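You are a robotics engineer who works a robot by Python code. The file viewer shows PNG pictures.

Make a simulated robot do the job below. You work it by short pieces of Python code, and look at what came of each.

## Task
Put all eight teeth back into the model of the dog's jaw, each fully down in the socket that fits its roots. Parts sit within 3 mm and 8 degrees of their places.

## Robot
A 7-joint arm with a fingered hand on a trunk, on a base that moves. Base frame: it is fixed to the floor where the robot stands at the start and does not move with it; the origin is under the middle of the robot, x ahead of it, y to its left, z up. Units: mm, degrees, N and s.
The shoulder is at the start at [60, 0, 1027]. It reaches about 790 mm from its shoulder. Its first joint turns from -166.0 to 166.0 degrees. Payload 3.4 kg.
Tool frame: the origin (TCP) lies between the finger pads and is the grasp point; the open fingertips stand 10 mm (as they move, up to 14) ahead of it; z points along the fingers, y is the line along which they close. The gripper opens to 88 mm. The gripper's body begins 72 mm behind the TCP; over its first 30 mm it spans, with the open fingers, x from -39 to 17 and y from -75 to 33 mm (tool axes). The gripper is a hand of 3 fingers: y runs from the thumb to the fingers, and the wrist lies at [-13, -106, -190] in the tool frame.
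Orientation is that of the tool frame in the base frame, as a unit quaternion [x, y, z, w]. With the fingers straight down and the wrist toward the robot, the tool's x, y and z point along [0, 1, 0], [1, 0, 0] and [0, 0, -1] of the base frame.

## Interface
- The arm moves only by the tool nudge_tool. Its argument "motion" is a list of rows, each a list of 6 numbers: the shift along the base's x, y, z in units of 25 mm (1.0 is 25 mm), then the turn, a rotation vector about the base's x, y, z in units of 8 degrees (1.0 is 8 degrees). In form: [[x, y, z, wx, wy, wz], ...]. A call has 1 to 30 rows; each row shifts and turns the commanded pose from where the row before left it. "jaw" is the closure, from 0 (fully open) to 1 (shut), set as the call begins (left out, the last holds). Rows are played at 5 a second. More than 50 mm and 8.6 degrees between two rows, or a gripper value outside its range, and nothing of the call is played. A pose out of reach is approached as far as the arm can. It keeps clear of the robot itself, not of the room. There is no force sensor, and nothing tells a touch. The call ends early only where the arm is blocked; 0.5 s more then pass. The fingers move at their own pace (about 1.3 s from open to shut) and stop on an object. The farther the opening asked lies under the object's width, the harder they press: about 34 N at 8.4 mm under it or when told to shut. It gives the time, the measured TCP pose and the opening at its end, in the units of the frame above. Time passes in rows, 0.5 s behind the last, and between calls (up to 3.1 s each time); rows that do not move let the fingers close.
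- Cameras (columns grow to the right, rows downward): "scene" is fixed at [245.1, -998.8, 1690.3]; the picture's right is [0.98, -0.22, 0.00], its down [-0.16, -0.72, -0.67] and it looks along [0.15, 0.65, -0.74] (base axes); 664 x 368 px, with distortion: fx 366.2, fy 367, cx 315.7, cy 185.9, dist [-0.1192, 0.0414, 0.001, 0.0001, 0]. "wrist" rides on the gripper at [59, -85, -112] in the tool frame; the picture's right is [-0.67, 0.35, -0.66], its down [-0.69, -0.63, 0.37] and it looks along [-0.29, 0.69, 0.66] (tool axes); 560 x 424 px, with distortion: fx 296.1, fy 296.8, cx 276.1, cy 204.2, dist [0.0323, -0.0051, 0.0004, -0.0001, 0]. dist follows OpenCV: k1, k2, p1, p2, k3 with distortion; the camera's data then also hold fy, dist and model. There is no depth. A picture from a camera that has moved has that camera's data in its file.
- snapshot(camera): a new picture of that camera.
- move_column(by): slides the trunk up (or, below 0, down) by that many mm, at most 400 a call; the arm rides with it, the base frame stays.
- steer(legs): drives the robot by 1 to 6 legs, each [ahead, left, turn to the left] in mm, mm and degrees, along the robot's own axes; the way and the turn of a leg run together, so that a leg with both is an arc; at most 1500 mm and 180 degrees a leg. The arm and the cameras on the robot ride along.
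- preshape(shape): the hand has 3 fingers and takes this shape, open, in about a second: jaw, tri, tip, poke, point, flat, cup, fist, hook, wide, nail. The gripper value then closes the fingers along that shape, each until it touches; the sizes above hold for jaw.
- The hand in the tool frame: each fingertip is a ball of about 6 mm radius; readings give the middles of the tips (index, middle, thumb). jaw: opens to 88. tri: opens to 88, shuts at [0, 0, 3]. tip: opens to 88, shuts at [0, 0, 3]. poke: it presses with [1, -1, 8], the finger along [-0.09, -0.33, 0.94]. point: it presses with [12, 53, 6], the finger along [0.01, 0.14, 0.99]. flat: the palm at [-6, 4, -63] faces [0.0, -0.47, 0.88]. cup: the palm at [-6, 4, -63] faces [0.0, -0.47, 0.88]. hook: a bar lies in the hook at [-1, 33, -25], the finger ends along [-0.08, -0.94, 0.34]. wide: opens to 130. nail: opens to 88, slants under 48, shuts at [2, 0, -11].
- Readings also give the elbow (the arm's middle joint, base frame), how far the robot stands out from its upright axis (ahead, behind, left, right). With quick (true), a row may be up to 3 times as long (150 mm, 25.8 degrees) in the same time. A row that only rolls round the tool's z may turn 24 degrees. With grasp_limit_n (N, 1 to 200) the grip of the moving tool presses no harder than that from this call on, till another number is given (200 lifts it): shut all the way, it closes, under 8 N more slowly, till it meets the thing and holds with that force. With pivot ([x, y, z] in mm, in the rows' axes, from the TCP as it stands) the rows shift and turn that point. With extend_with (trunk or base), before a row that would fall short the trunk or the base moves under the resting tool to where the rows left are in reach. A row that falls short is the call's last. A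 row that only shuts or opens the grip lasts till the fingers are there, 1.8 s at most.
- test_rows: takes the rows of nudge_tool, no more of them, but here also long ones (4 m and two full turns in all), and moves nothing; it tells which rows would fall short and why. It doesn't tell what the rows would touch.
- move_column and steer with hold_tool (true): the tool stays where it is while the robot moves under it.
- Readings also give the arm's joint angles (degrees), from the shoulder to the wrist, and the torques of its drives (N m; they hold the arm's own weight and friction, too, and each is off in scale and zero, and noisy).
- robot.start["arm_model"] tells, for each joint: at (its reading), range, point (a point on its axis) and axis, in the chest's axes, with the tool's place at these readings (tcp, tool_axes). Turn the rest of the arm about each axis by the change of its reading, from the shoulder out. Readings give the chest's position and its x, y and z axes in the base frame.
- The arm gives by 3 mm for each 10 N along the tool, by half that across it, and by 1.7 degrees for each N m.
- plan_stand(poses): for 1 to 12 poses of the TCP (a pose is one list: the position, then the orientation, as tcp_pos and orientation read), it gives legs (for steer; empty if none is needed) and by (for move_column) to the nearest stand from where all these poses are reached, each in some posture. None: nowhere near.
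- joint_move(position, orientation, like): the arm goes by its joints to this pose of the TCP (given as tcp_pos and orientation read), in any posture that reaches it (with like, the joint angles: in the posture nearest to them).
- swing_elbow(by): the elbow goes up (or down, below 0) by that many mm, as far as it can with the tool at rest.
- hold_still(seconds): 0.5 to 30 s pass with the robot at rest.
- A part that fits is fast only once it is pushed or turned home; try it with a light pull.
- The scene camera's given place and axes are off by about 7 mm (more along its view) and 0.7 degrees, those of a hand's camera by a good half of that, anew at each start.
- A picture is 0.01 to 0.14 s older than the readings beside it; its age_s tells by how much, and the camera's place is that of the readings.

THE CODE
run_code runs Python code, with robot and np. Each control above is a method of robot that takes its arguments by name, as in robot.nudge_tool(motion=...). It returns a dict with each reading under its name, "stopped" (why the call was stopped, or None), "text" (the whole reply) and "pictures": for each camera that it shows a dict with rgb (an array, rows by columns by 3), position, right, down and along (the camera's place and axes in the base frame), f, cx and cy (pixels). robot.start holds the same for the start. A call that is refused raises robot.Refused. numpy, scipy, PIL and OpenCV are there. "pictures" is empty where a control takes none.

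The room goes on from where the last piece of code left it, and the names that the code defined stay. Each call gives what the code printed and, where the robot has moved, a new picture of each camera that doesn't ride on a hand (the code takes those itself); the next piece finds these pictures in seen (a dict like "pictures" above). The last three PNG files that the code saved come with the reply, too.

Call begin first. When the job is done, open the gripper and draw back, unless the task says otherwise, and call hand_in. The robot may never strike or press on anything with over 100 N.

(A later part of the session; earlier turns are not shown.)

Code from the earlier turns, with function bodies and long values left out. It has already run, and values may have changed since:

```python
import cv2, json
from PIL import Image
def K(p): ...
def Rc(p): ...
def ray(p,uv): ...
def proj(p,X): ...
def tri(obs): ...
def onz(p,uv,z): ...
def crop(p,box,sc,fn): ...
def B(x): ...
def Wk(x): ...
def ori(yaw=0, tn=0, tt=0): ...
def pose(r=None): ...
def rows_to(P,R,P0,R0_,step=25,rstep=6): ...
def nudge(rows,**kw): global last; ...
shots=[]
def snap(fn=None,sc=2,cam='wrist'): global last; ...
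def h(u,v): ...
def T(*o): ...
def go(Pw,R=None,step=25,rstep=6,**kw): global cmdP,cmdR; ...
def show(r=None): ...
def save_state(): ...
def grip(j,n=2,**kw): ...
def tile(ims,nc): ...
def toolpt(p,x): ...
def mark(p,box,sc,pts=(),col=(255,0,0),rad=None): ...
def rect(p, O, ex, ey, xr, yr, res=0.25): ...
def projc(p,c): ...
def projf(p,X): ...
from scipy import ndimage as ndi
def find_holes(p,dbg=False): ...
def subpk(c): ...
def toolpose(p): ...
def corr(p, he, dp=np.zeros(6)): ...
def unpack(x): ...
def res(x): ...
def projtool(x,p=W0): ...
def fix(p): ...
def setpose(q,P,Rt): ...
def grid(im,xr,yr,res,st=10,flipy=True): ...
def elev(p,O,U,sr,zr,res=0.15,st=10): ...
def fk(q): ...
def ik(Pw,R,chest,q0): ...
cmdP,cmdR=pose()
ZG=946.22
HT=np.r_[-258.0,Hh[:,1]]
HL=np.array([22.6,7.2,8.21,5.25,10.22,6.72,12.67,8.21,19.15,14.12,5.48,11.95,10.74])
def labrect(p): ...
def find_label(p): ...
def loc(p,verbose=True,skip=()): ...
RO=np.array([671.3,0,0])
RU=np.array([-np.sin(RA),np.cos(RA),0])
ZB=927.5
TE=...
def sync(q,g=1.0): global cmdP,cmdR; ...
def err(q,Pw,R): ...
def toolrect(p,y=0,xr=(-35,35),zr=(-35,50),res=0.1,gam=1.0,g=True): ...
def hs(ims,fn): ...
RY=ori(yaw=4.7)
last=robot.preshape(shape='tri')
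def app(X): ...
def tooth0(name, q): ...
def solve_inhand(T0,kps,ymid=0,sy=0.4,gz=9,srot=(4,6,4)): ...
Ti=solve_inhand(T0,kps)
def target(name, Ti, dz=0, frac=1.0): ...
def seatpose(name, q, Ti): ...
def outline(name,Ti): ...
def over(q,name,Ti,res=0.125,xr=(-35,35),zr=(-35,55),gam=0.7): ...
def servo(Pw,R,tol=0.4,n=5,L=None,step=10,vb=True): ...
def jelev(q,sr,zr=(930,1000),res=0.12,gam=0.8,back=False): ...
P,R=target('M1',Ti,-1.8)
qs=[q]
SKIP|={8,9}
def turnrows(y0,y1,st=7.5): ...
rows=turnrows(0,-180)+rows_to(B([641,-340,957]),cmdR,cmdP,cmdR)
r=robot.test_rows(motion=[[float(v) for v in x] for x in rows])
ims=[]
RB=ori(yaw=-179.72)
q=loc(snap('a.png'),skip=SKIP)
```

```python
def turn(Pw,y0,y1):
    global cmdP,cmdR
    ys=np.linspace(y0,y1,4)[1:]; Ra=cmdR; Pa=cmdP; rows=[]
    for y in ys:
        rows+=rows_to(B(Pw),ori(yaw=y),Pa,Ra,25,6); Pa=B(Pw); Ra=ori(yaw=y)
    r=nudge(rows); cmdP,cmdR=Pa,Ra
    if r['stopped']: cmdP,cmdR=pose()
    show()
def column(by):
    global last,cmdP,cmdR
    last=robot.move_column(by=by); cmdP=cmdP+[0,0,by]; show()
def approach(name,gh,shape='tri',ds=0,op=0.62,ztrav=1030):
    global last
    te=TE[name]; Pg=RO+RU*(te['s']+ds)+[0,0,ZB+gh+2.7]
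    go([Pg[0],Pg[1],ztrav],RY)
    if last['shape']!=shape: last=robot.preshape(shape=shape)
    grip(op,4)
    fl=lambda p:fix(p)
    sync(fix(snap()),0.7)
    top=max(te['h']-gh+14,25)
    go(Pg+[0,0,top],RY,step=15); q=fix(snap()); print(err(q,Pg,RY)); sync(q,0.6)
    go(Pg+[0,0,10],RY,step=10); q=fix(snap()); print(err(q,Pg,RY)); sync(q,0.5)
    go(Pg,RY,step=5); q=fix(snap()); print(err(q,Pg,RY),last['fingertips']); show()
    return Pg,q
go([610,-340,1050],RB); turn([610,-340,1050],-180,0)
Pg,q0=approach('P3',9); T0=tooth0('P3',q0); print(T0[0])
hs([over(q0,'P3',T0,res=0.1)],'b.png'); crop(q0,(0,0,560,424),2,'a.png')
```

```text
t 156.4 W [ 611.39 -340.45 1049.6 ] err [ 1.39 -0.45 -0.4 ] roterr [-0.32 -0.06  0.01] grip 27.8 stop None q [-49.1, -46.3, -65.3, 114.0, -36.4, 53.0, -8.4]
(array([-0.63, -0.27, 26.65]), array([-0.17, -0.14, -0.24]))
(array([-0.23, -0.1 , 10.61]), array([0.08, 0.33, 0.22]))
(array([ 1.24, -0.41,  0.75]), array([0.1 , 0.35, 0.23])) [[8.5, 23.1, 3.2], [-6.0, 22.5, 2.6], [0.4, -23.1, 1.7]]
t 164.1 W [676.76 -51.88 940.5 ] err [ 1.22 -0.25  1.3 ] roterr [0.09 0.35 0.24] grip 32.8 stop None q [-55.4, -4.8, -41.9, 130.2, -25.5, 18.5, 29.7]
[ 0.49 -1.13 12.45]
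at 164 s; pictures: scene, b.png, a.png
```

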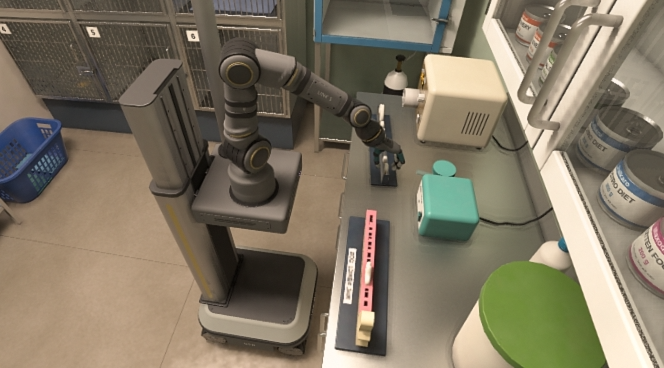

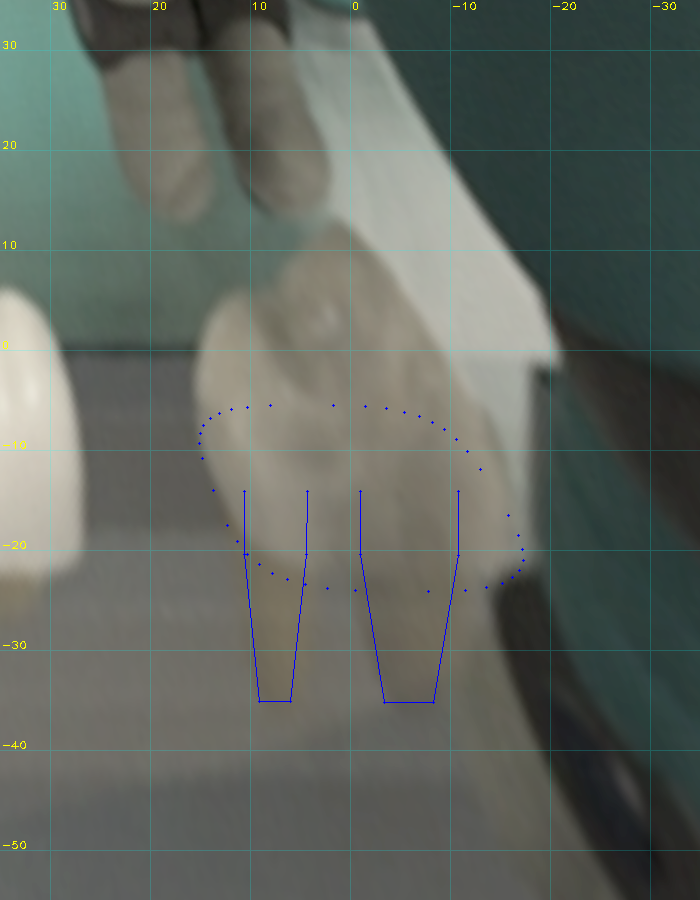

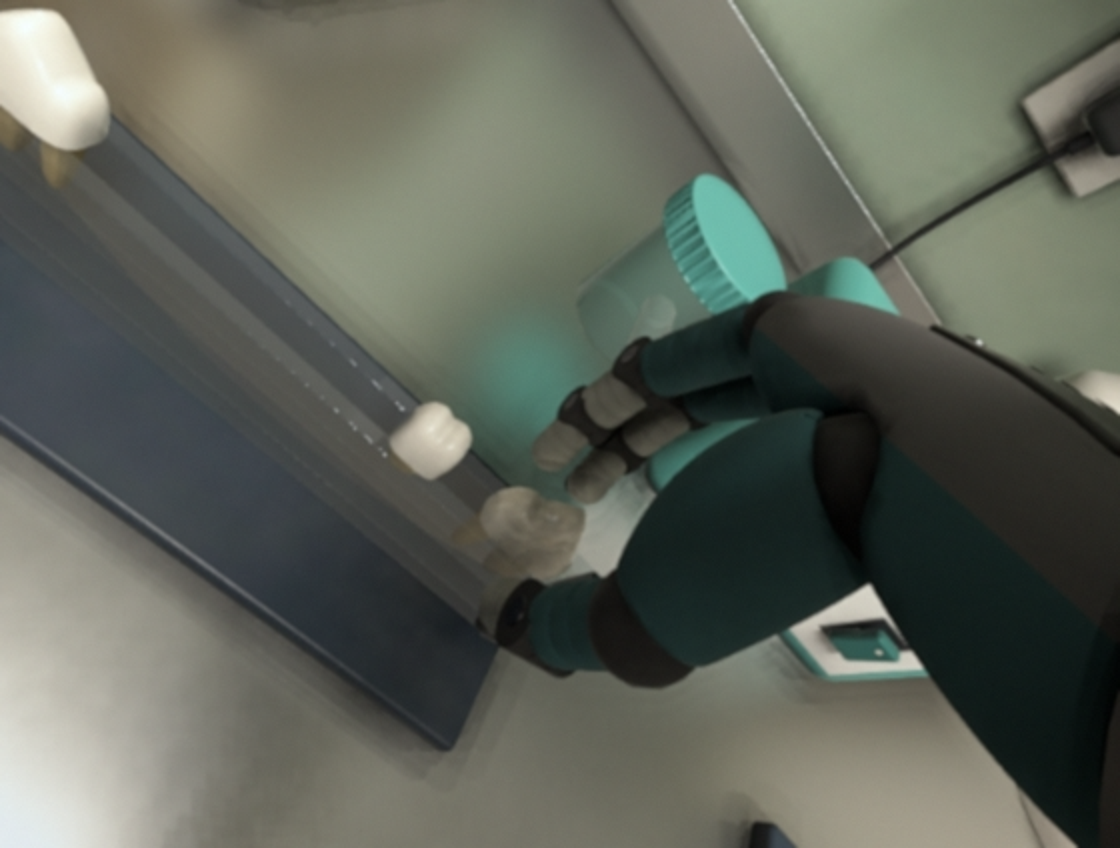

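```python
sync(q0,0.8); go(Pg,RY); q0=fix(snap()); print(err(q0,Pg,RY)); T0=tooth0('P3',q0); print(T0[0])
def closelift(Pg,f=10,up=70):
    grip(0.84,3); grip(0.96,6,grasp_limit_n=f); q1=fix(snap()); print(last['grip_width'],last['fingertips'])
    go(Pg+[0,0,8],RY,step=4); q2=fix(snap()); print(last['grip_width'],last['fingertips'])
    go(Pg+[0,0,40],RY,step=8); go(Pg+[0,0,up],RY,step=15); q3=fix(snap()); print(last['grip_width'],last['fingertips'])
    return q1,q2,q3
q1,q2,q3=closelift(Pg)
hs([over(q_,'P3',T0,res=0.11,xr=(-25,25),zr=(-25,45)) for q_ in (q0,q1,q2,q3)],'b.png')
```

```text
(array([-0.45,  0.37,  0.37]), array([ 0.03, -0.28, -0.17]))
[-0.4   0.36 12.07]
9.2 [[7.6, 9.5, 3.1], [-7.3, 10.6, 3.3], [0.1, -9.1, 1.9]]
9.2 [[7.6, 9.5, 3.1], [-7.3, 10.6, 3.3], [0.1, -9.1, 1.9]]
9.2 [[7.6, 9.5, 3.1], [-7.3, 10.6, 3.3], [0.1, -9.1, 1.9]]
at 171 s; pictures: scene, b.png
```

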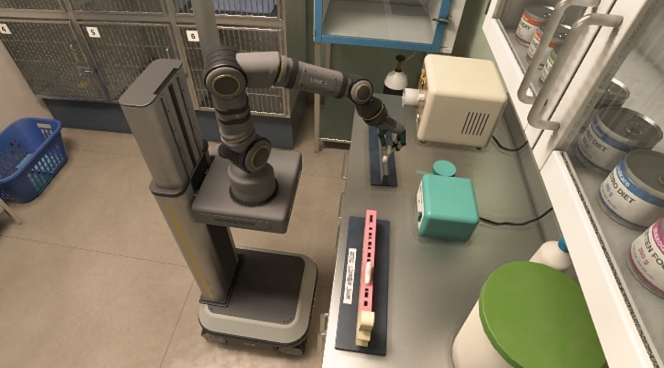

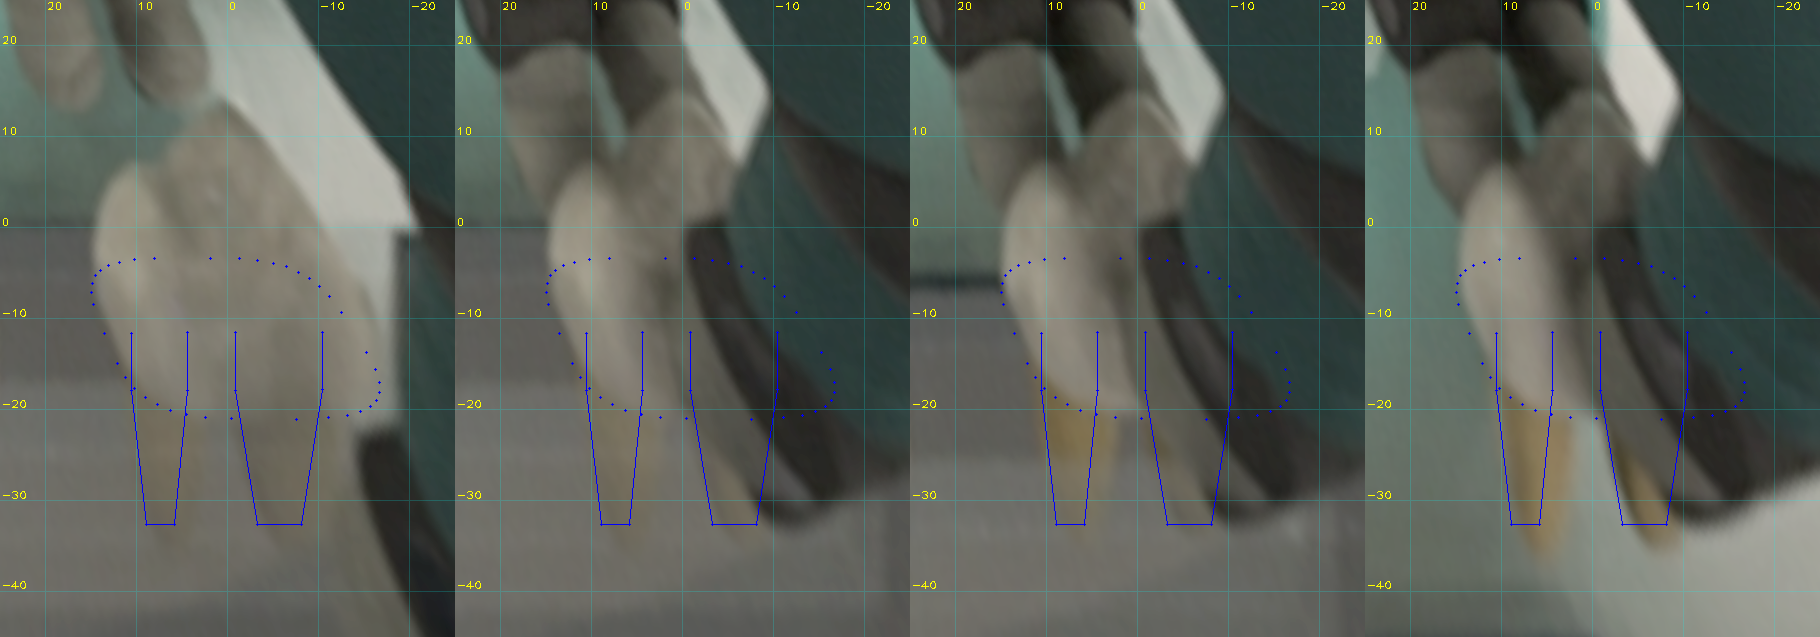

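```python
go([640,-120,1030],RY); go([610,-340,1030],ori()); show(); print(Wk(last['elbow']))
column(80); go([610,-340,1050],ori(yaw=-30)); show()
turn([610,-340,1050],-30,-180); print(last['grip_width'],Wk(last['elbow']))
go([641,-340,1010],RB); show(); q4=loc(snap('a.png'),skip=SKIP); sync(q4)
def outline(name,Ti):
    te=TE[name]; o,R=Ti; L=[]; ph=np.linspace(0,2*np.pi,40)
    se=lambda e:(np.sign(np.cos(ph))*abs(np.cos(ph))**e,np.sign(np.sin(ph))*abs(np.sin(ph))**e)
    for s_,w,l in te['roots']:
        x=s_-te['s']; c,s2=se(.7)
        for fz,k in ((.35,1),(.7,.8),(1,.45)): L.append(np.c_[x+w*k*c,3*k*s2,0*ph-l*fz])
    c,s2=se(.55); L.append(np.c_[te['a']*c,6.2*s2,0*ph])
    return [o+np.array(l_)@R.T for l_ in L]
def over(q,name,Ti,res=0.11,xr=(-25,25),zr=(-25,45),gam=0.7):
    im=toolrect(q,0,xr,zr,res,gam)
    if Ti is not None:
        for l_ in outline(name,Ti):
            a=app(l_); pts=np.c_[(-a[:,0]-xr[0])/res,(-a[:,1]-zr[0])/res]
            for u in pts: cv2.circle(im,tuple(np.round(u).astype(int)),1,(0,0,255),-1)
    return im
hs([over(q_,'P3',T0) for q_ in (q0,q3,q4)],'b.png')
```

```text
t 175.8 W [ 609.27 -338.59 1031.3 ] err [-0.73  1.41  1.3 ] roterr [-0.32 -0.47 -0.31] grip 9.2 stop None q [-49.2, -48.3, -66.8, 117.6, -39.8, 50.1, -6.4]
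[ 194.54 -298.02 1210.8 ]
t 177.5 W [ 609.32 -337.6  1110.3 ] err [-0.68  2.4   0.3 ] roterr [-0.32 -0.47 -0.31] grip 8.6 stop None q [-49.4, -48.8, -66.7, 117.8, -40.5, 50.3, -5.9]
t 179.1 W [ 610.76 -338.55 1049.9 ] err [ 0.76  1.45 -0.1 ] roterr [-0.19 -0.31 -0.52] grip 9.7 stop None q [-34.2, -24.8, -61.3, 131.1, -45.8, 29.3, 32.8]
t 185.6 W [ 609.33 -338.99 1048.6 ] err [-0.67  1.01 -1.4 ] roterr [ 0.16  0.03 -0.31] grip 9.1 stop None q [-6.0, 37.4, -44.7, 79.8, 3.3, 102.8, 141.1]
9.1 [ 472.1  -141.45 1297.2 ]
t 186.7 W [ 638.09 -338.78 1009.4 ] err [-2.91  1.22 -0.6 ] roterr [ 0.22  0.12 -0.59] grip 8.7 stop None q [-2.8, 46.2, -41.7, 72.9, 7.9, 101.6, 142.6]
loc [ 638.85 -337.58 1009.07] vs reading [-0.12  0.83 -0.1 ] [0.04 0.   0.08] sd [0.13 0.15 0.1 ] rms px 0.03 [10, 3, 4, 5, 1, 2] []
at 187 s; pictures: scene, a.png, b.png
```

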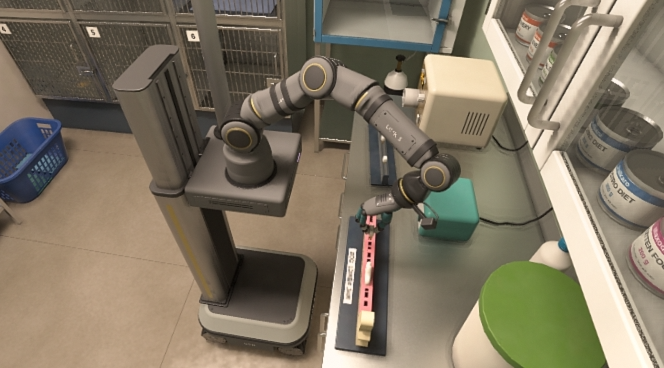

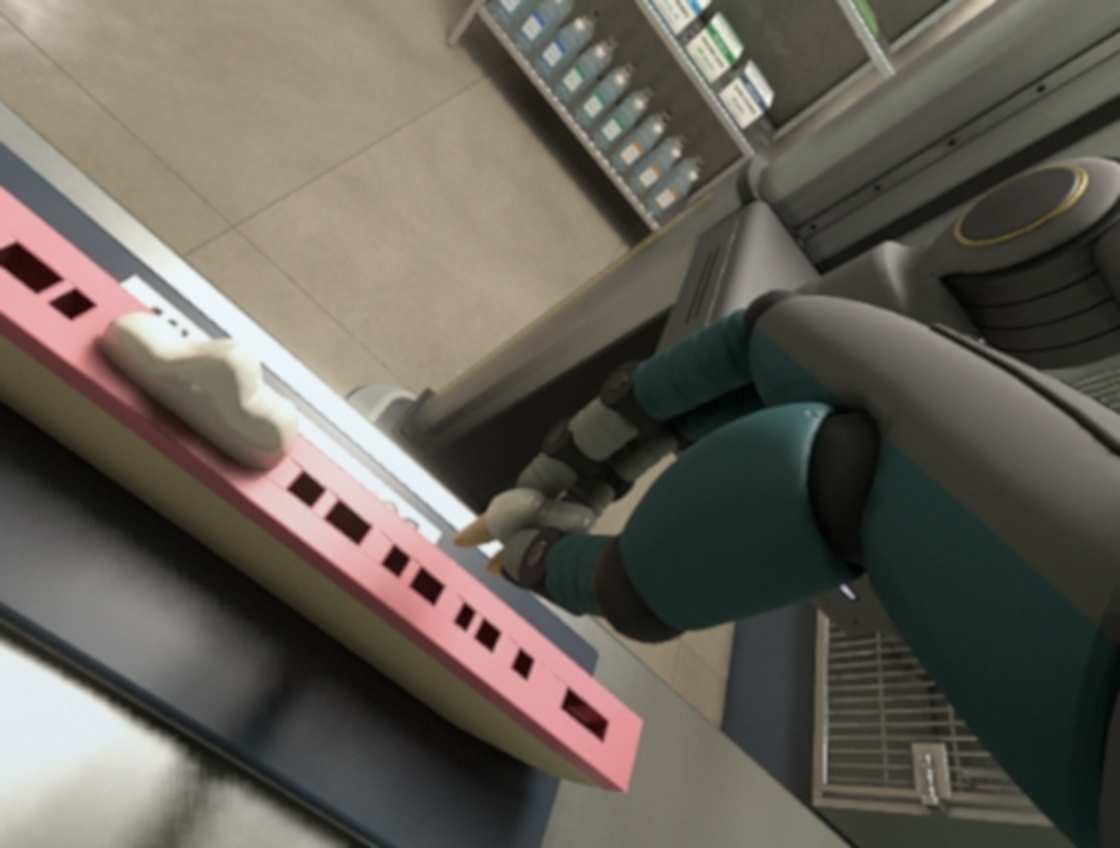

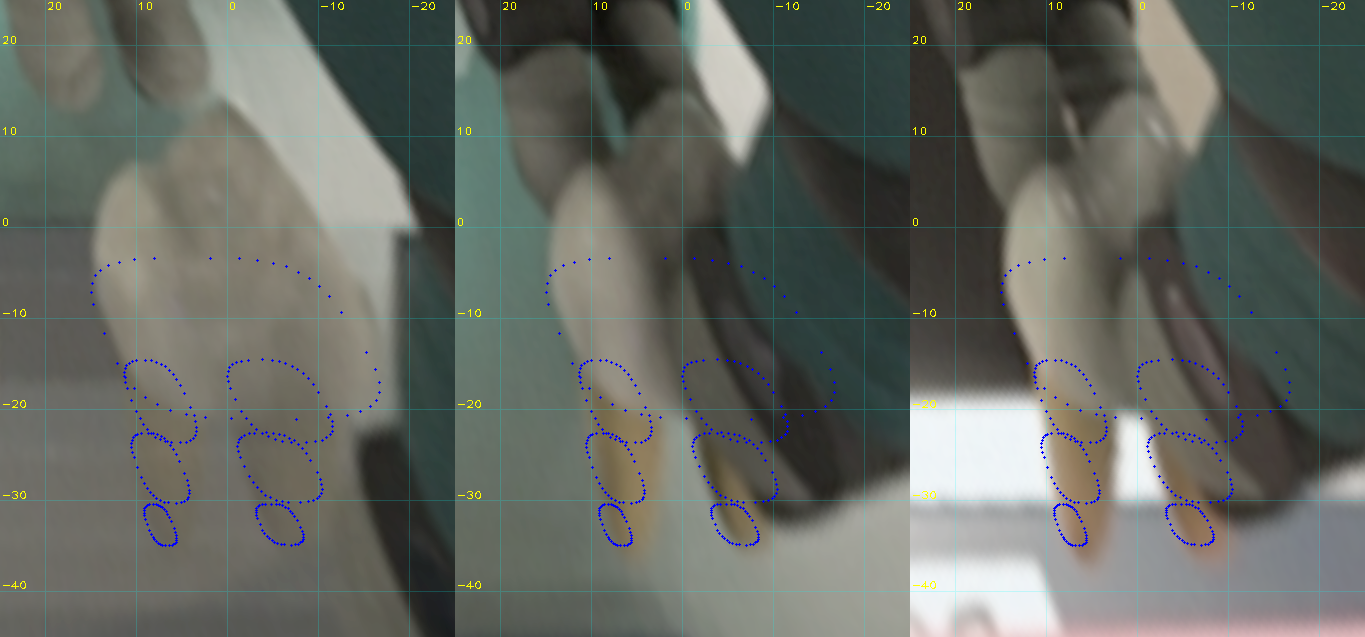

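```python
kps=[([0,0,22.5],(-.2,.7),(.6,.6)),([10,0,15],(-.2,0),(.5,.5)),([7.7,0,-21],(-1.1,-1.7),(.4,.5)),([-5.5,0,-21],(-1.1,-1.7),(.5,.6)),([13,0,5],(-.4,0),(.3,99)),([4,6,0],(0,0),(99,.5))]
Ti=solve_inhand(T0,kps,ymid=0.2)
q=servo(*target('P3',Ti,27),n=2); qa=q
q=servo(*target('P3',Ti,22.5)); qb=q; print(seatpose('P3',q,Ti),last['grip_width'])
hs([over(q_,'P3',Ti) for q_ in (qa,qb)],'b.png')
```

```text
shift [-0.23 -0.18 -0.3 ] rot [ 1.84 -0.08 -0.26] sd [0.34 0.38 0.6  0.52 0.72 1.39] res [ 0.3  -0.19 -0.07  0.49  0.17  0.02 -0.13  0.22 -0.14 -0.   -0.01 -0.53  0.06 -0.08 -0.15  0.46 -0.01 -0.07]
  servo [ 0.15 -0.85  0.79] [-0.04  0.01  0.25]
  servo [0.26 0.75 0.46] [-0.06 -0.    0.26]
  servo [ 0.48 -0.04  0.71] [-0.1  -0.04 -0.22]
  servo [ 0.38  0.17 -0.66] [-0.08 -0.03 -0.24]
  servo [-0.45 -0.6  -0.19] [-0.02 -0.03  0.17]
  servo [-0.5  -0.69 -0.17] [-0.02 -0.03  0.22]
  servo [-0.45 -0.21  0.21] [-0.11  0.08 -0.18]
(array([[-0.47, -0.27, 22.7 ],
       [-0.51, -0.27, 22.73]]), array([-0.11,  0.08, -0.18])) 8.3
at 191 s; pictures: scene, b.png
```

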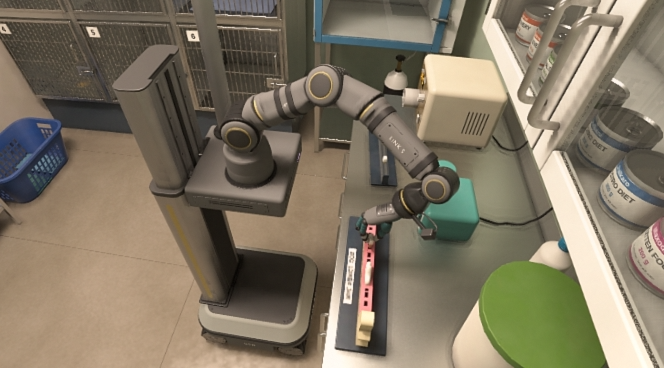

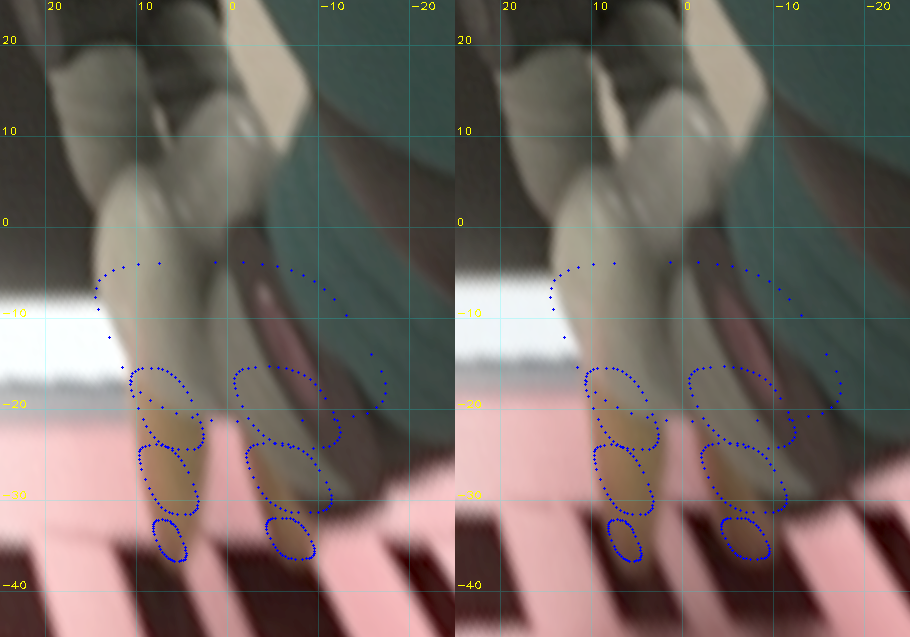

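```python
def descend(name,Ti,dzs,g=0.5):
    qs=[]
    for dz in dzs:
        P,R=target(name,Ti,dz); go(P,R,step=3); q=loc(snap(),False,SKIP); e,w=err(q,P,R); qs.append(q)
        print(dz,e,w,last['grip_width'],last['joint torques'][1:6])
        global cmdP
        if dz>2: cmdP=cmdP+g*B([e[0],e[1],0])
    return qs
qs=descend('P3',Ti,(19,16,12,8))
hs([over(q_,'P3',Ti) for q_ in qs],'b.png')
```

```text
19 [0.54 1.27 0.36] [-0.08  0.02 -0.25] 8.3 [-10.94, -3.2, -3.84, -0.32, 0.31]
16 [ 0.64  0.   -0.11] [-0.02  0.04 -0.3 ] 8.3 [-10.84, -2.83, -4.26, -0.3, 0.25]
12 [-0.28 -0.44 -0.09] [ 0.29  0.1  -0.2 ] 8.3 [-10.8, -2.82, -4.32, -0.27, 0.43]
8 [ 0.62 -0.34  0.45] [ 0.37  0.04 -0.19] 7.9 [-11.72, -2.88, -3.9, -0.25, 0.22]
at 194 s; pictures: scene, b.png
```

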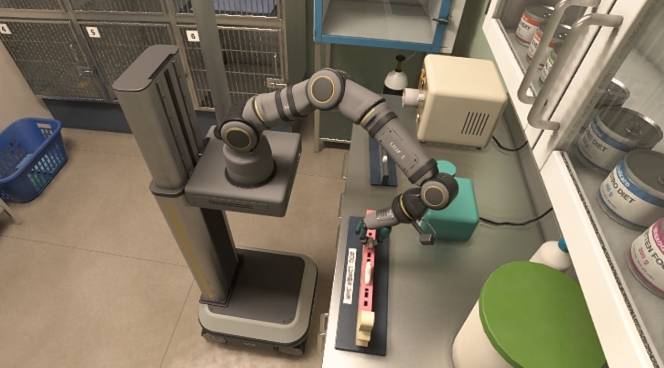

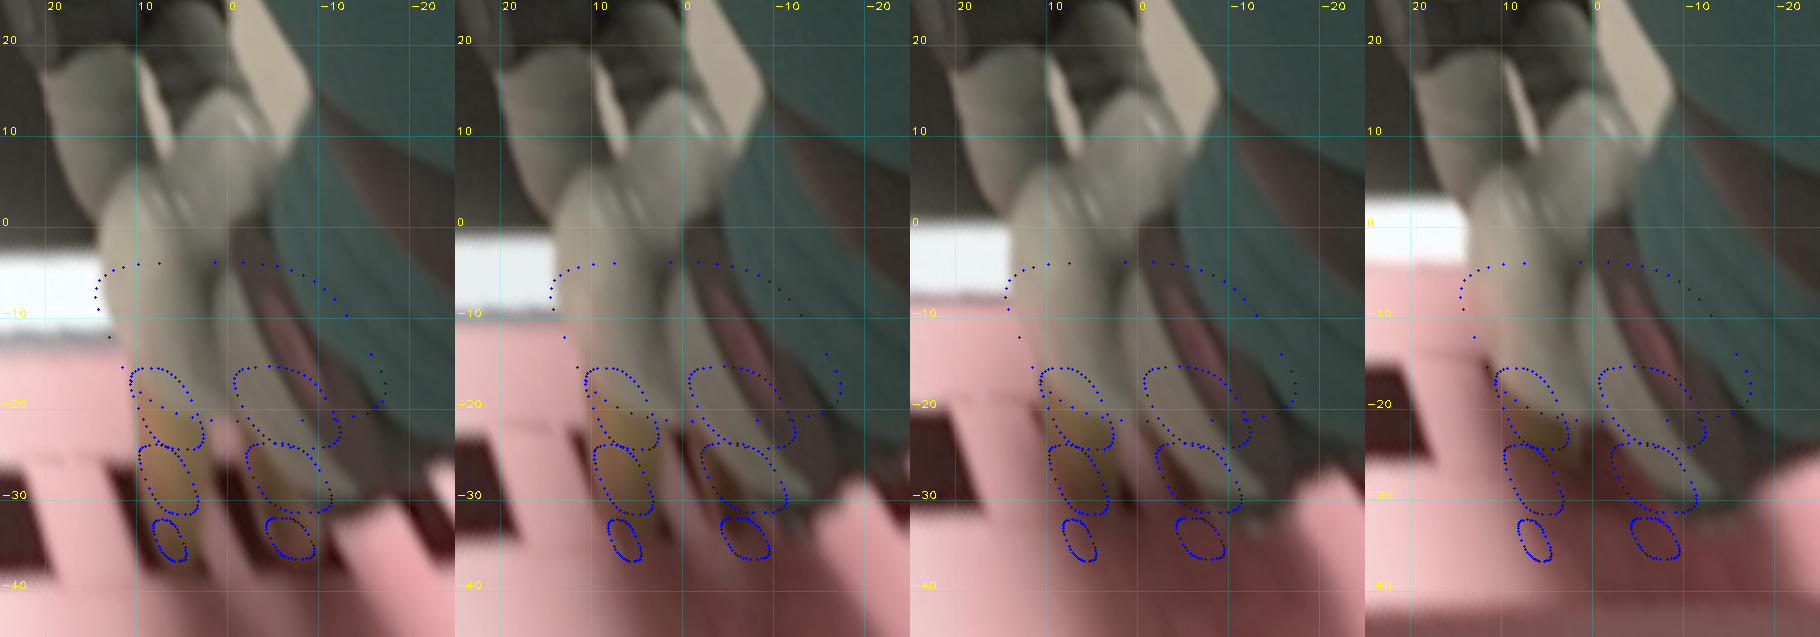

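```python
qs=descend('P3',Ti,(4,1,-1,-2.2))
hs([over(q_,'P3',Ti) for q_ in qs],'b.png')
def release(name,Ti,up=55):
    P,R=target(name,Ti,-1); go(P,R); grip(0.68,5); q=loc(snap(),False,SKIP); qs=[q]
    go(P+[0,0,20],R,step=7); go(P+[0,0,up],R,step=15); SKIP.update(TE[name]['holes']); q=loc(snap('a.png'),True,SKIP); sync(q); qs.append(q)
    c=np.mean(HT[TE[name]['holes']])
    hs([jelev(q_,(c-35,c+35),(920,1005 if name=='C' else 985)) for q_ in qs],'c.png')
release('P3',Ti)
```

```text
4 [0.12 0.43 0.06] [ 0.39  0.09 -0.16] 7.7 [-10.72, -2.63, -3.89, -0.1, 0.3]
1 [-0.47  0.43  0.66] [ 0.35  0.06 -0.22] 7.7 [-11.5, -2.69, -3.59, -0.19, 0.41]
-1 [-0.75  0.22  0.24] [ 0.36  0.08 -0.2 ] 7.7 [-10.63, -2.47, -3.69, -0.06, 0.42]
-2.2 [-0.51  0.01  1.11] [ 0.34  0.08 -0.2 ] 8.1 [-9.97, -2.63, -3.76, -0.14, 0.17]
loc [ 641.88 -339.68 1012.44] vs reading [-1.4   1.08 -0.1 ] [0.01 0.01 0.06] sd [0.15 0.18 0.11] rms px 0.03 [10, 3, 1] []
at 202 s; pictures: scene, b.png, a.png, c.png
```

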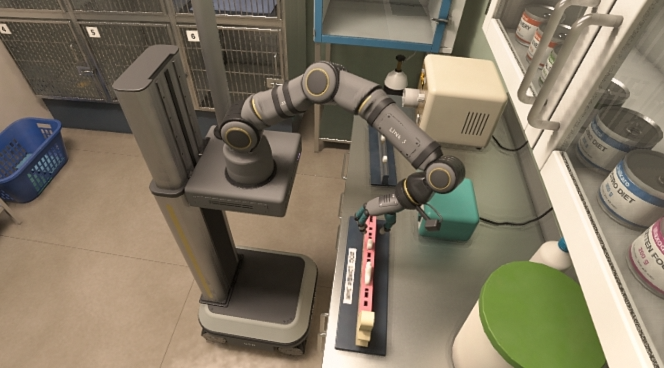

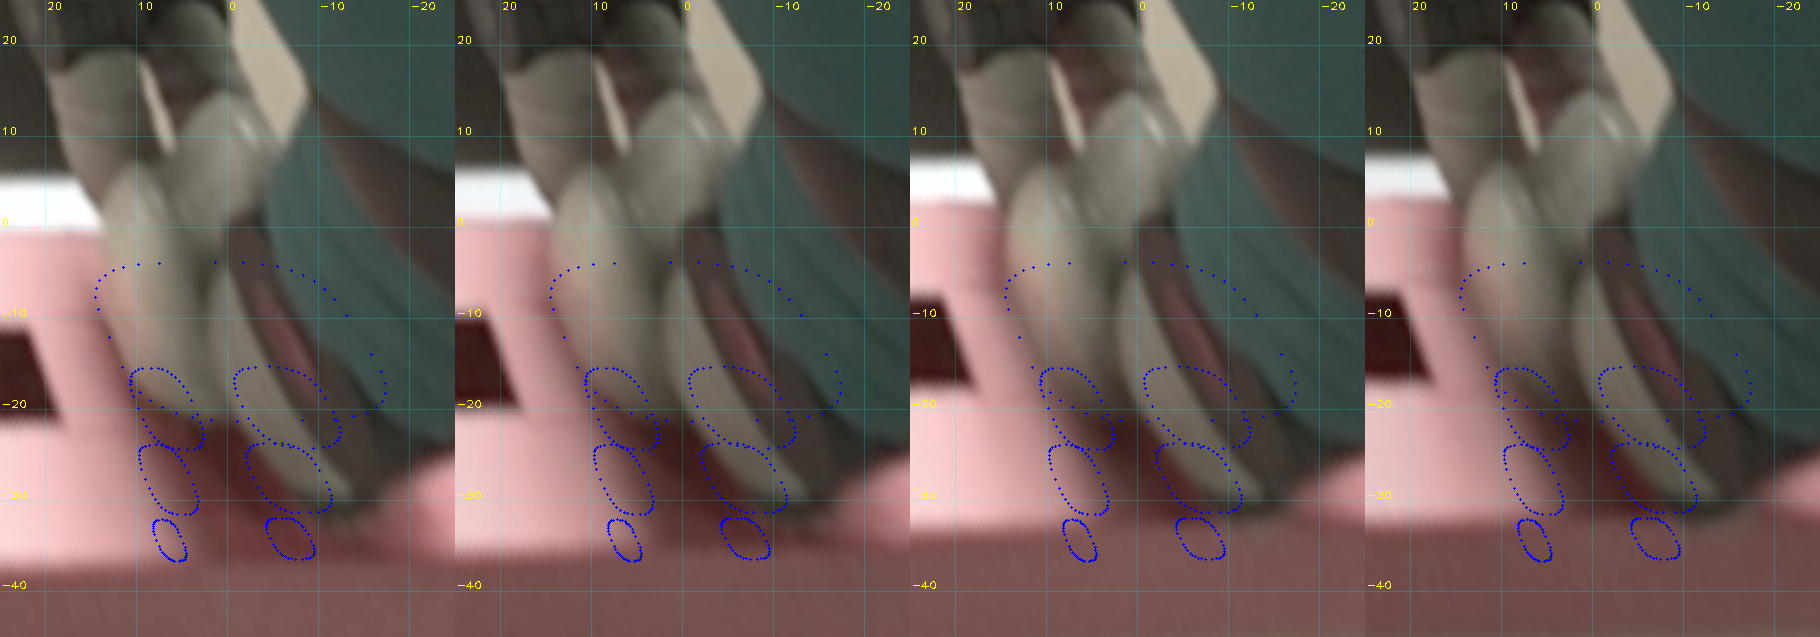

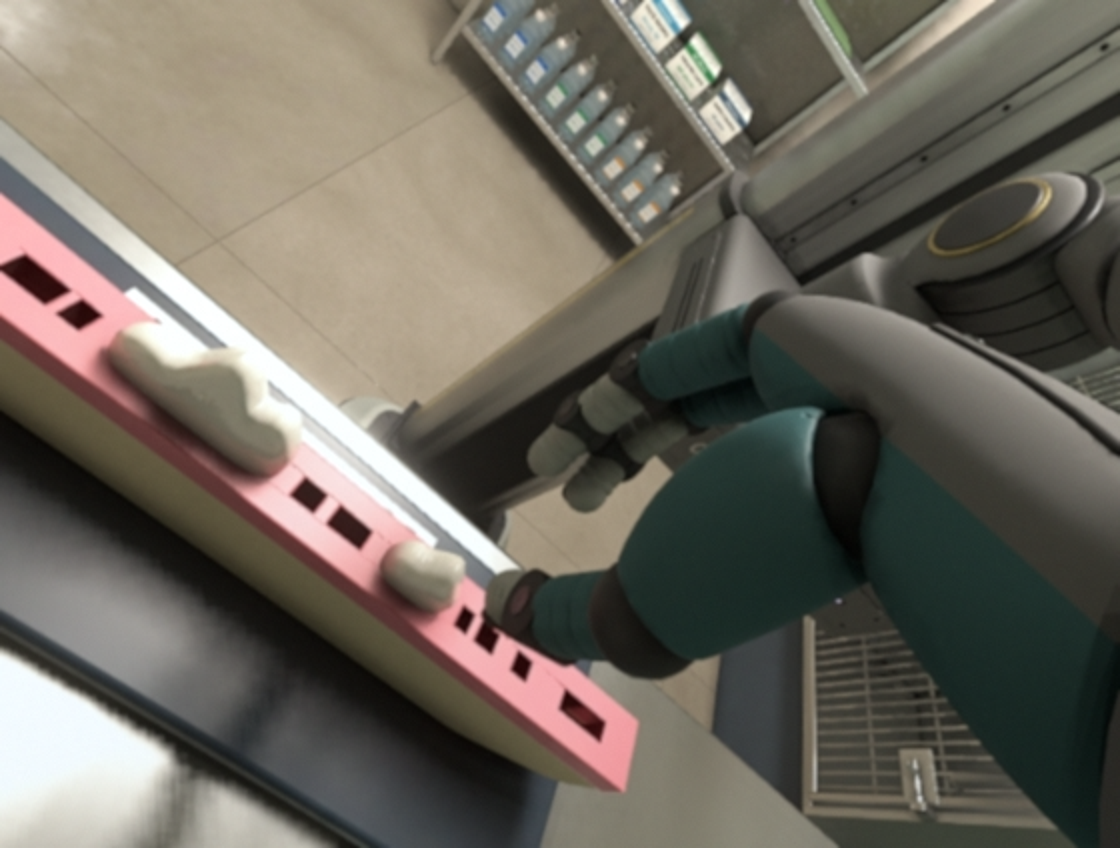

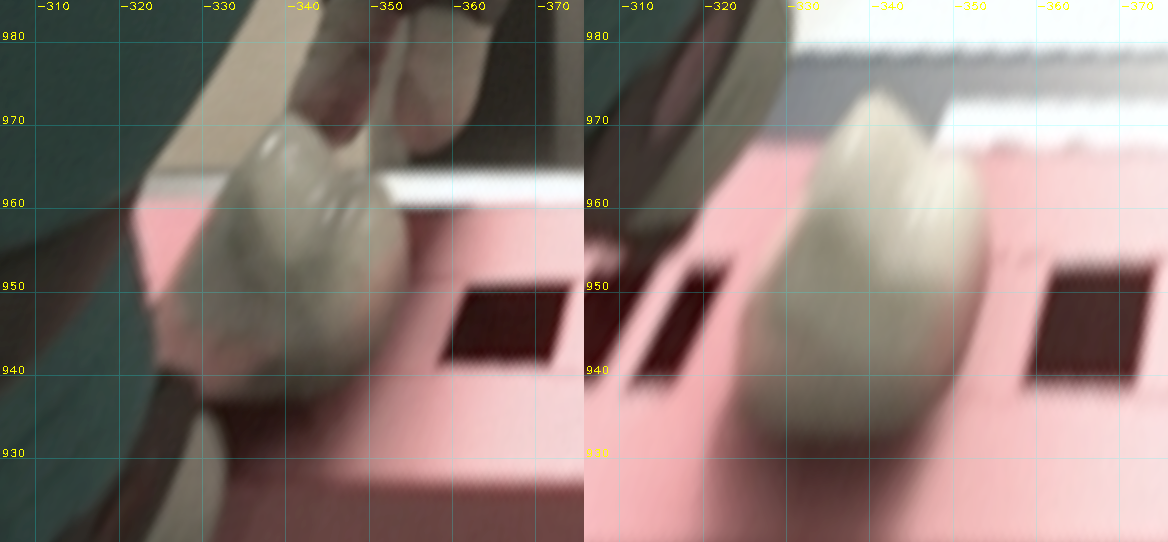

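```python
import inspect
def find_holes(p,dbg=False):
    res=0.2
    im=rect(p,[641,0,ZG],[0,-1,0],[-1,0,0],(220,520),(-16,16),res).astype(float)
    Rr=im[...,0]; pink=(im[...,0]>im[...,1]*1.13)&(im[...,0]>70)&(im[...,2]>im[...,1]*0.88)
    bg=ndi.grey_closing(Rr,size=(60,1)); bg=ndi.gaussian_filter(bg,2)
    d=Rr/np.maximum(bg,1)
    lab,n=ndi.label(d<0.62); out={}
    for i,sl in enumerate(ndi.find_objects(lab)):
        m=lab==i+1; A=m.sum()*res*res
        if A<20 or A>200: continue
        ring=ndi.binary_dilation(m,iterations=7)&~ndi.binary_dilation(m,iterations=4)
        if pink[ring].mean()<0.97: continue
        yy,xx=np.nonzero(m); t=-(220+xx.mean()*res); n_=641-(-16+yy.mean()*res)
        k=int(np.argmin(abs(HT-t))); L=np.sqrt(12*xx.var())*res; Wd=np.sqrt(12*yy.var())*res
        if k==0 or abs(HT[k]-t)>4.5 or abs(L-HL[k])>0.9 or not 6.3<Wd<8: continue
        out[k]=(projf(p,B([n_,t,ZG])),L,Wd)
    return out
loc(shots[-1],True,SKIP)
def back_to_front():
    global last
    go([610,-340,1060],RB); turn([610,-340,1060],-180,-60); go([610,-340,1130],ori(yaw=-40)); column(-80)
    go([610,-250,1050],ori()); last=robot.swing_elbow(by=100); show(); print(Wk(last['elbow']))
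back_to_front()
Pg,q0=approach('C',12); T0=tooth0('C',q0); print(T0[0])
hs([over(q0,'C',T0,zr=(-50,60))],'b.png'); crop(q0,(0,0,560,424),2,'a.png')
```

```text
loc [ 641.88 -339.62 1012.44] vs reading [-1.4   1.14 -0.1 ] [-0.02  0.01  0.08] sd [0.14 0.13 0.1 ] rms px 0.03 [10, 6, 7, 3, 1] []
t 207.4 W [ 609.74 -339.8  1060.  ] err [-0.26  0.2   0.  ] roterr [ 0.05 -0.1   0.26] grip 27.5 stop None q [-21.6, -13.4, -43.0, 128.0, -50.0, 41.0, 70.0]
t 211.1 W [ 610.68 -340.83 1050.6 ] err [ 0.68 -0.83  0.6 ] roterr [ 0.29 -0.21  0.16] grip 27.5 stop None q [-29.7, -27.3, -49.1, 120.6, -43.0, 47.5, 39.0]
t 214.8 W [ 610.83 -248.31 1049.5 ] err [ 0.83  1.69 -0.5 ] roterr [0.06 0.09 0.26] grip 27.5 stop None q [15.2, -22.1, -12.5, 125.4, 17.0, 44.3, -36.9]
[ 225.22 -129.09 1280.3 ]
(array([-0.75,  0.64, 52.44]), array([0.  , 0.09, 0.13]))
(array([0.9 , 0.39, 9.92]), array([0.01, 0.05, 0.01]))
(array([0.2 , 0.23, 0.45]), array([-0.09,  0.07,  0.07])) [[8.1, 23.1, 2.9], [-6.8, 22.0, 3.3], [0.3, -23.1, 1.3]]
t 224.1 W [655.44 190.3  942.3 ] err [-0.23  0.14  0.1 ] roterr [-0.19  0.12  0.08] grip 32.8 stop None q [-2.2, 30.4, 58.4, 101.8, -70.5, 55.1, 87.6]
[-0.19 -0.2  15.15]
at 224 s; pictures: scene, b.png, a.png
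```

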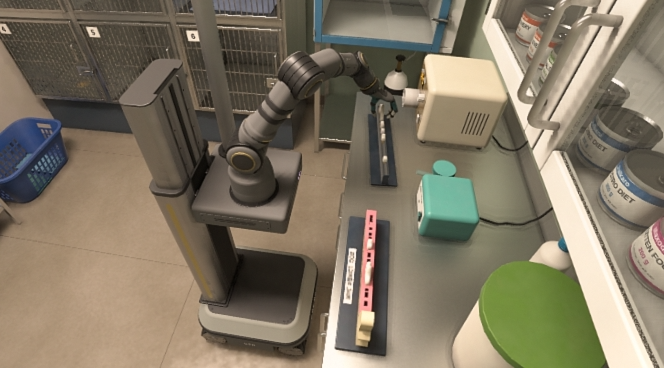

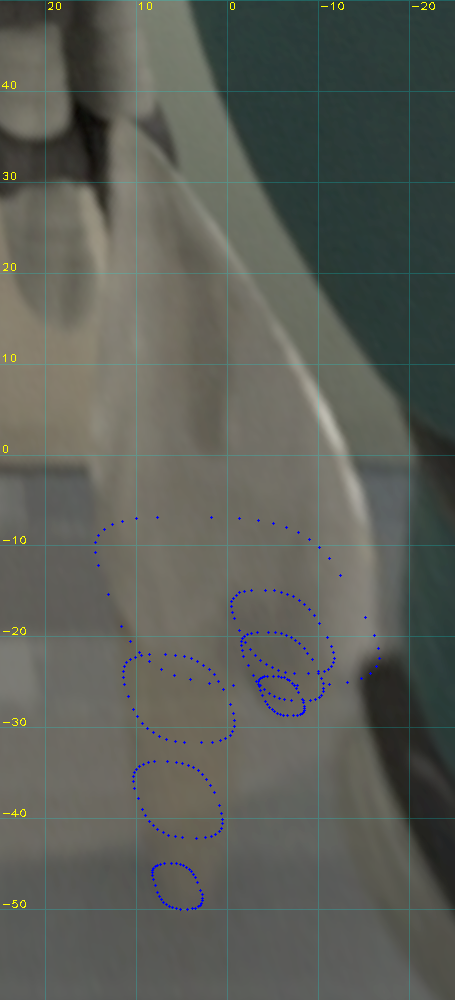

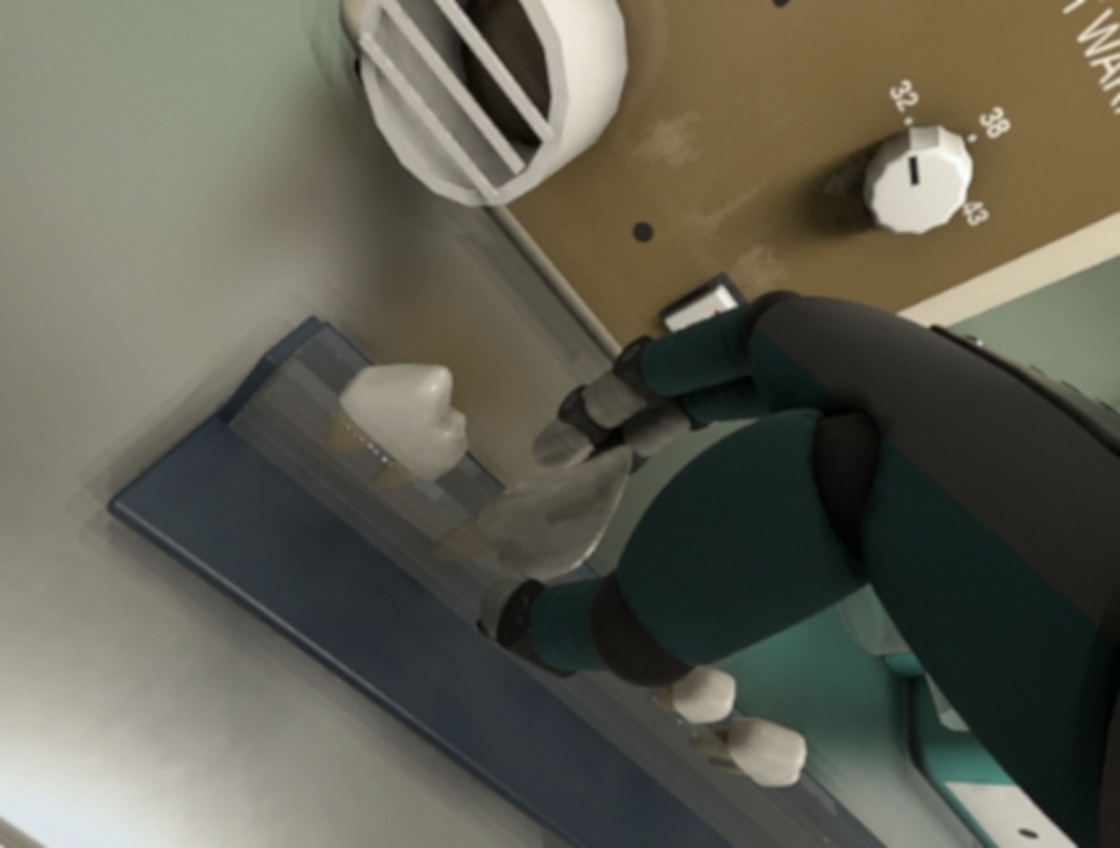

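```python
q1,q2,q3=closelift(Pg,up=90)
hs([over(q_,'C',T0,zr=(-45,60)) for q_ in (q0,q1,q2,q3)],'b.png')
```

```text
10.1 [[6.9, 10.1, 2.4], [-6.8, 9.8, 3.3], [-0.2, -11.0, 2.6]]
10.1 [[6.9, 10.1, 2.4], [-6.8, 9.8, 3.3], [-0.2, -11.0, 2.6]]
9.2 [[8.5, 8.5, 3.5], [-6.8, 9.8, 3.3], [-0.8, -10.1, 1.6]]
at 231 s; pictures: scene, b.png
```

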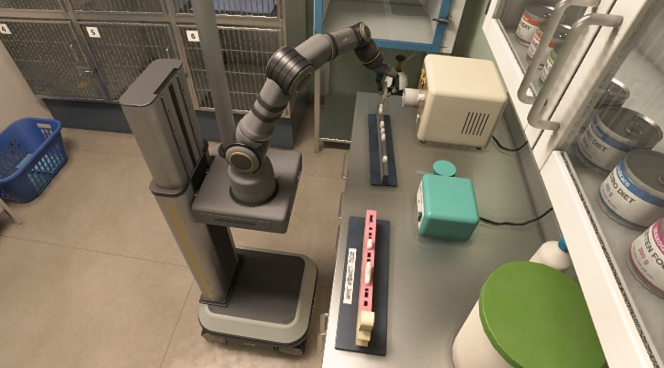

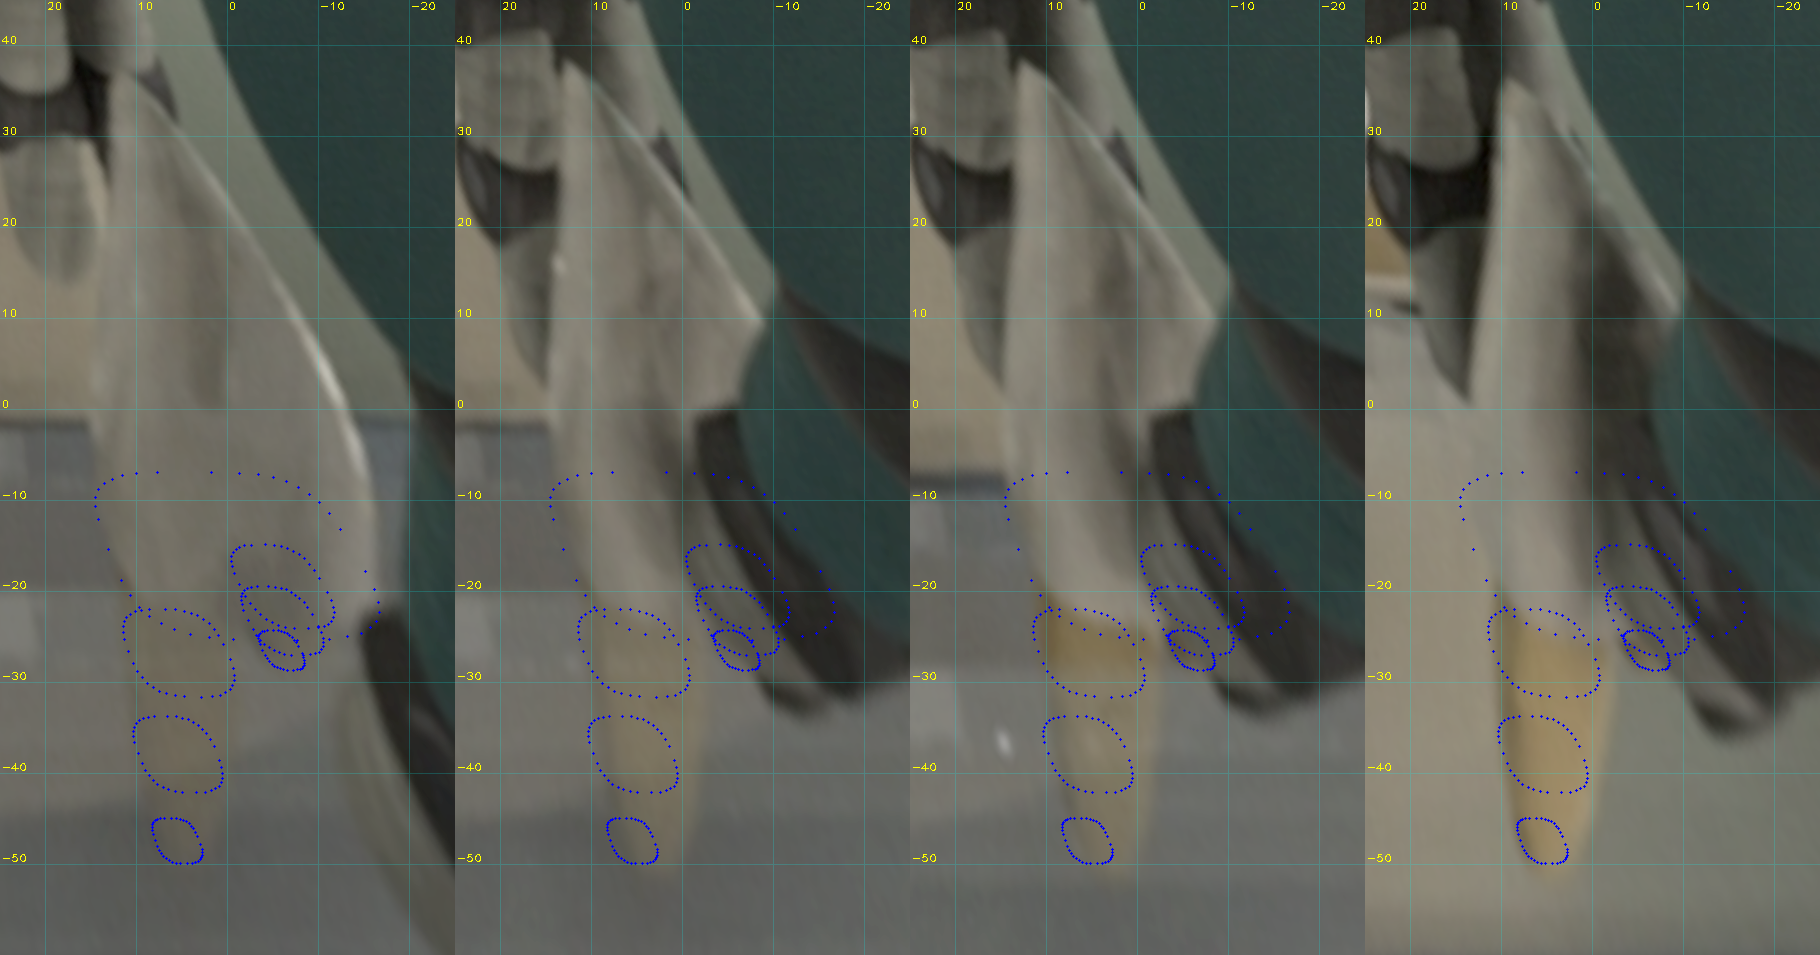

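```python
def to_back(t_end,z_end):
    go([610,-300,1050],ori()); show()
    column(80); go([610,-340,1060],ori(yaw=-30))
    turn([610,-340,1060],-30,-180); print(last['grip_width'],Wk(last['elbow']))
    go([641,t_end,z_end],RB); show()
go([640,100,1050],RY)
to_back(-258,1020); q4=loc(snap('a.png'),skip=SKIP); sync(q4); print(last['fingertips'])
hs([over(q_,'C',T0,zr=(-45,60)) for q_ in (q0,q3,q4)],'b.png')
```

```text
t 237.5 W [ 608.21 -301.56 1052.1 ] err [-1.79 -1.56  2.1 ] roterr [0.   0.   0.01] grip 9.1 stop None q [14.1, -16.4, -22.1, 119.8, 20.9, 46.7, -47.3]
t 239.2 W [ 608.62 -301.51 1130.  ] err [-1.38 -1.51  0.  ] roterr [0.   0.   0.01] grip 10.4 stop None q [16.3, -16.0, -20.3, 119.3, 21.7, 47.3, -47.8]
t 246.9 W [ 608.55 -342.51 1061.5 ] err [-1.45 -2.51  1.5 ] roterr [-0.22 -0.12 -0.24] grip 9.4 stop None q [39.1, 30.9, 20.6, 78.6, -21.9, 107.8, 162.7]
9.4 [ 426.79 -228.42 1311.6 ]
t 248.8 W [ 639.39 -260.83 1022.5 ] err [-1.61 -2.83  2.5 ] roterr [-0.22 -0.12 -0.43] grip 9.4 stop None q [21.6, 33.0, 10.7, 81.6, -12.3, 102.5, 171.1]
loc [ 638.74 -259.1  1021.27] vs reading [-0.75  0.44 -0.67] [0.   0.01 0.02] sd [0.18 0.18 0.24] rms px 0.04 [6, 7, 3, 1, 2] []
[[7.5, 9.4, 2.6], [-6.8, 9.8, 3.3], [0.5, -10.2, 2.4]]
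at 249 s; pictures: scene, a.png, b.png
```

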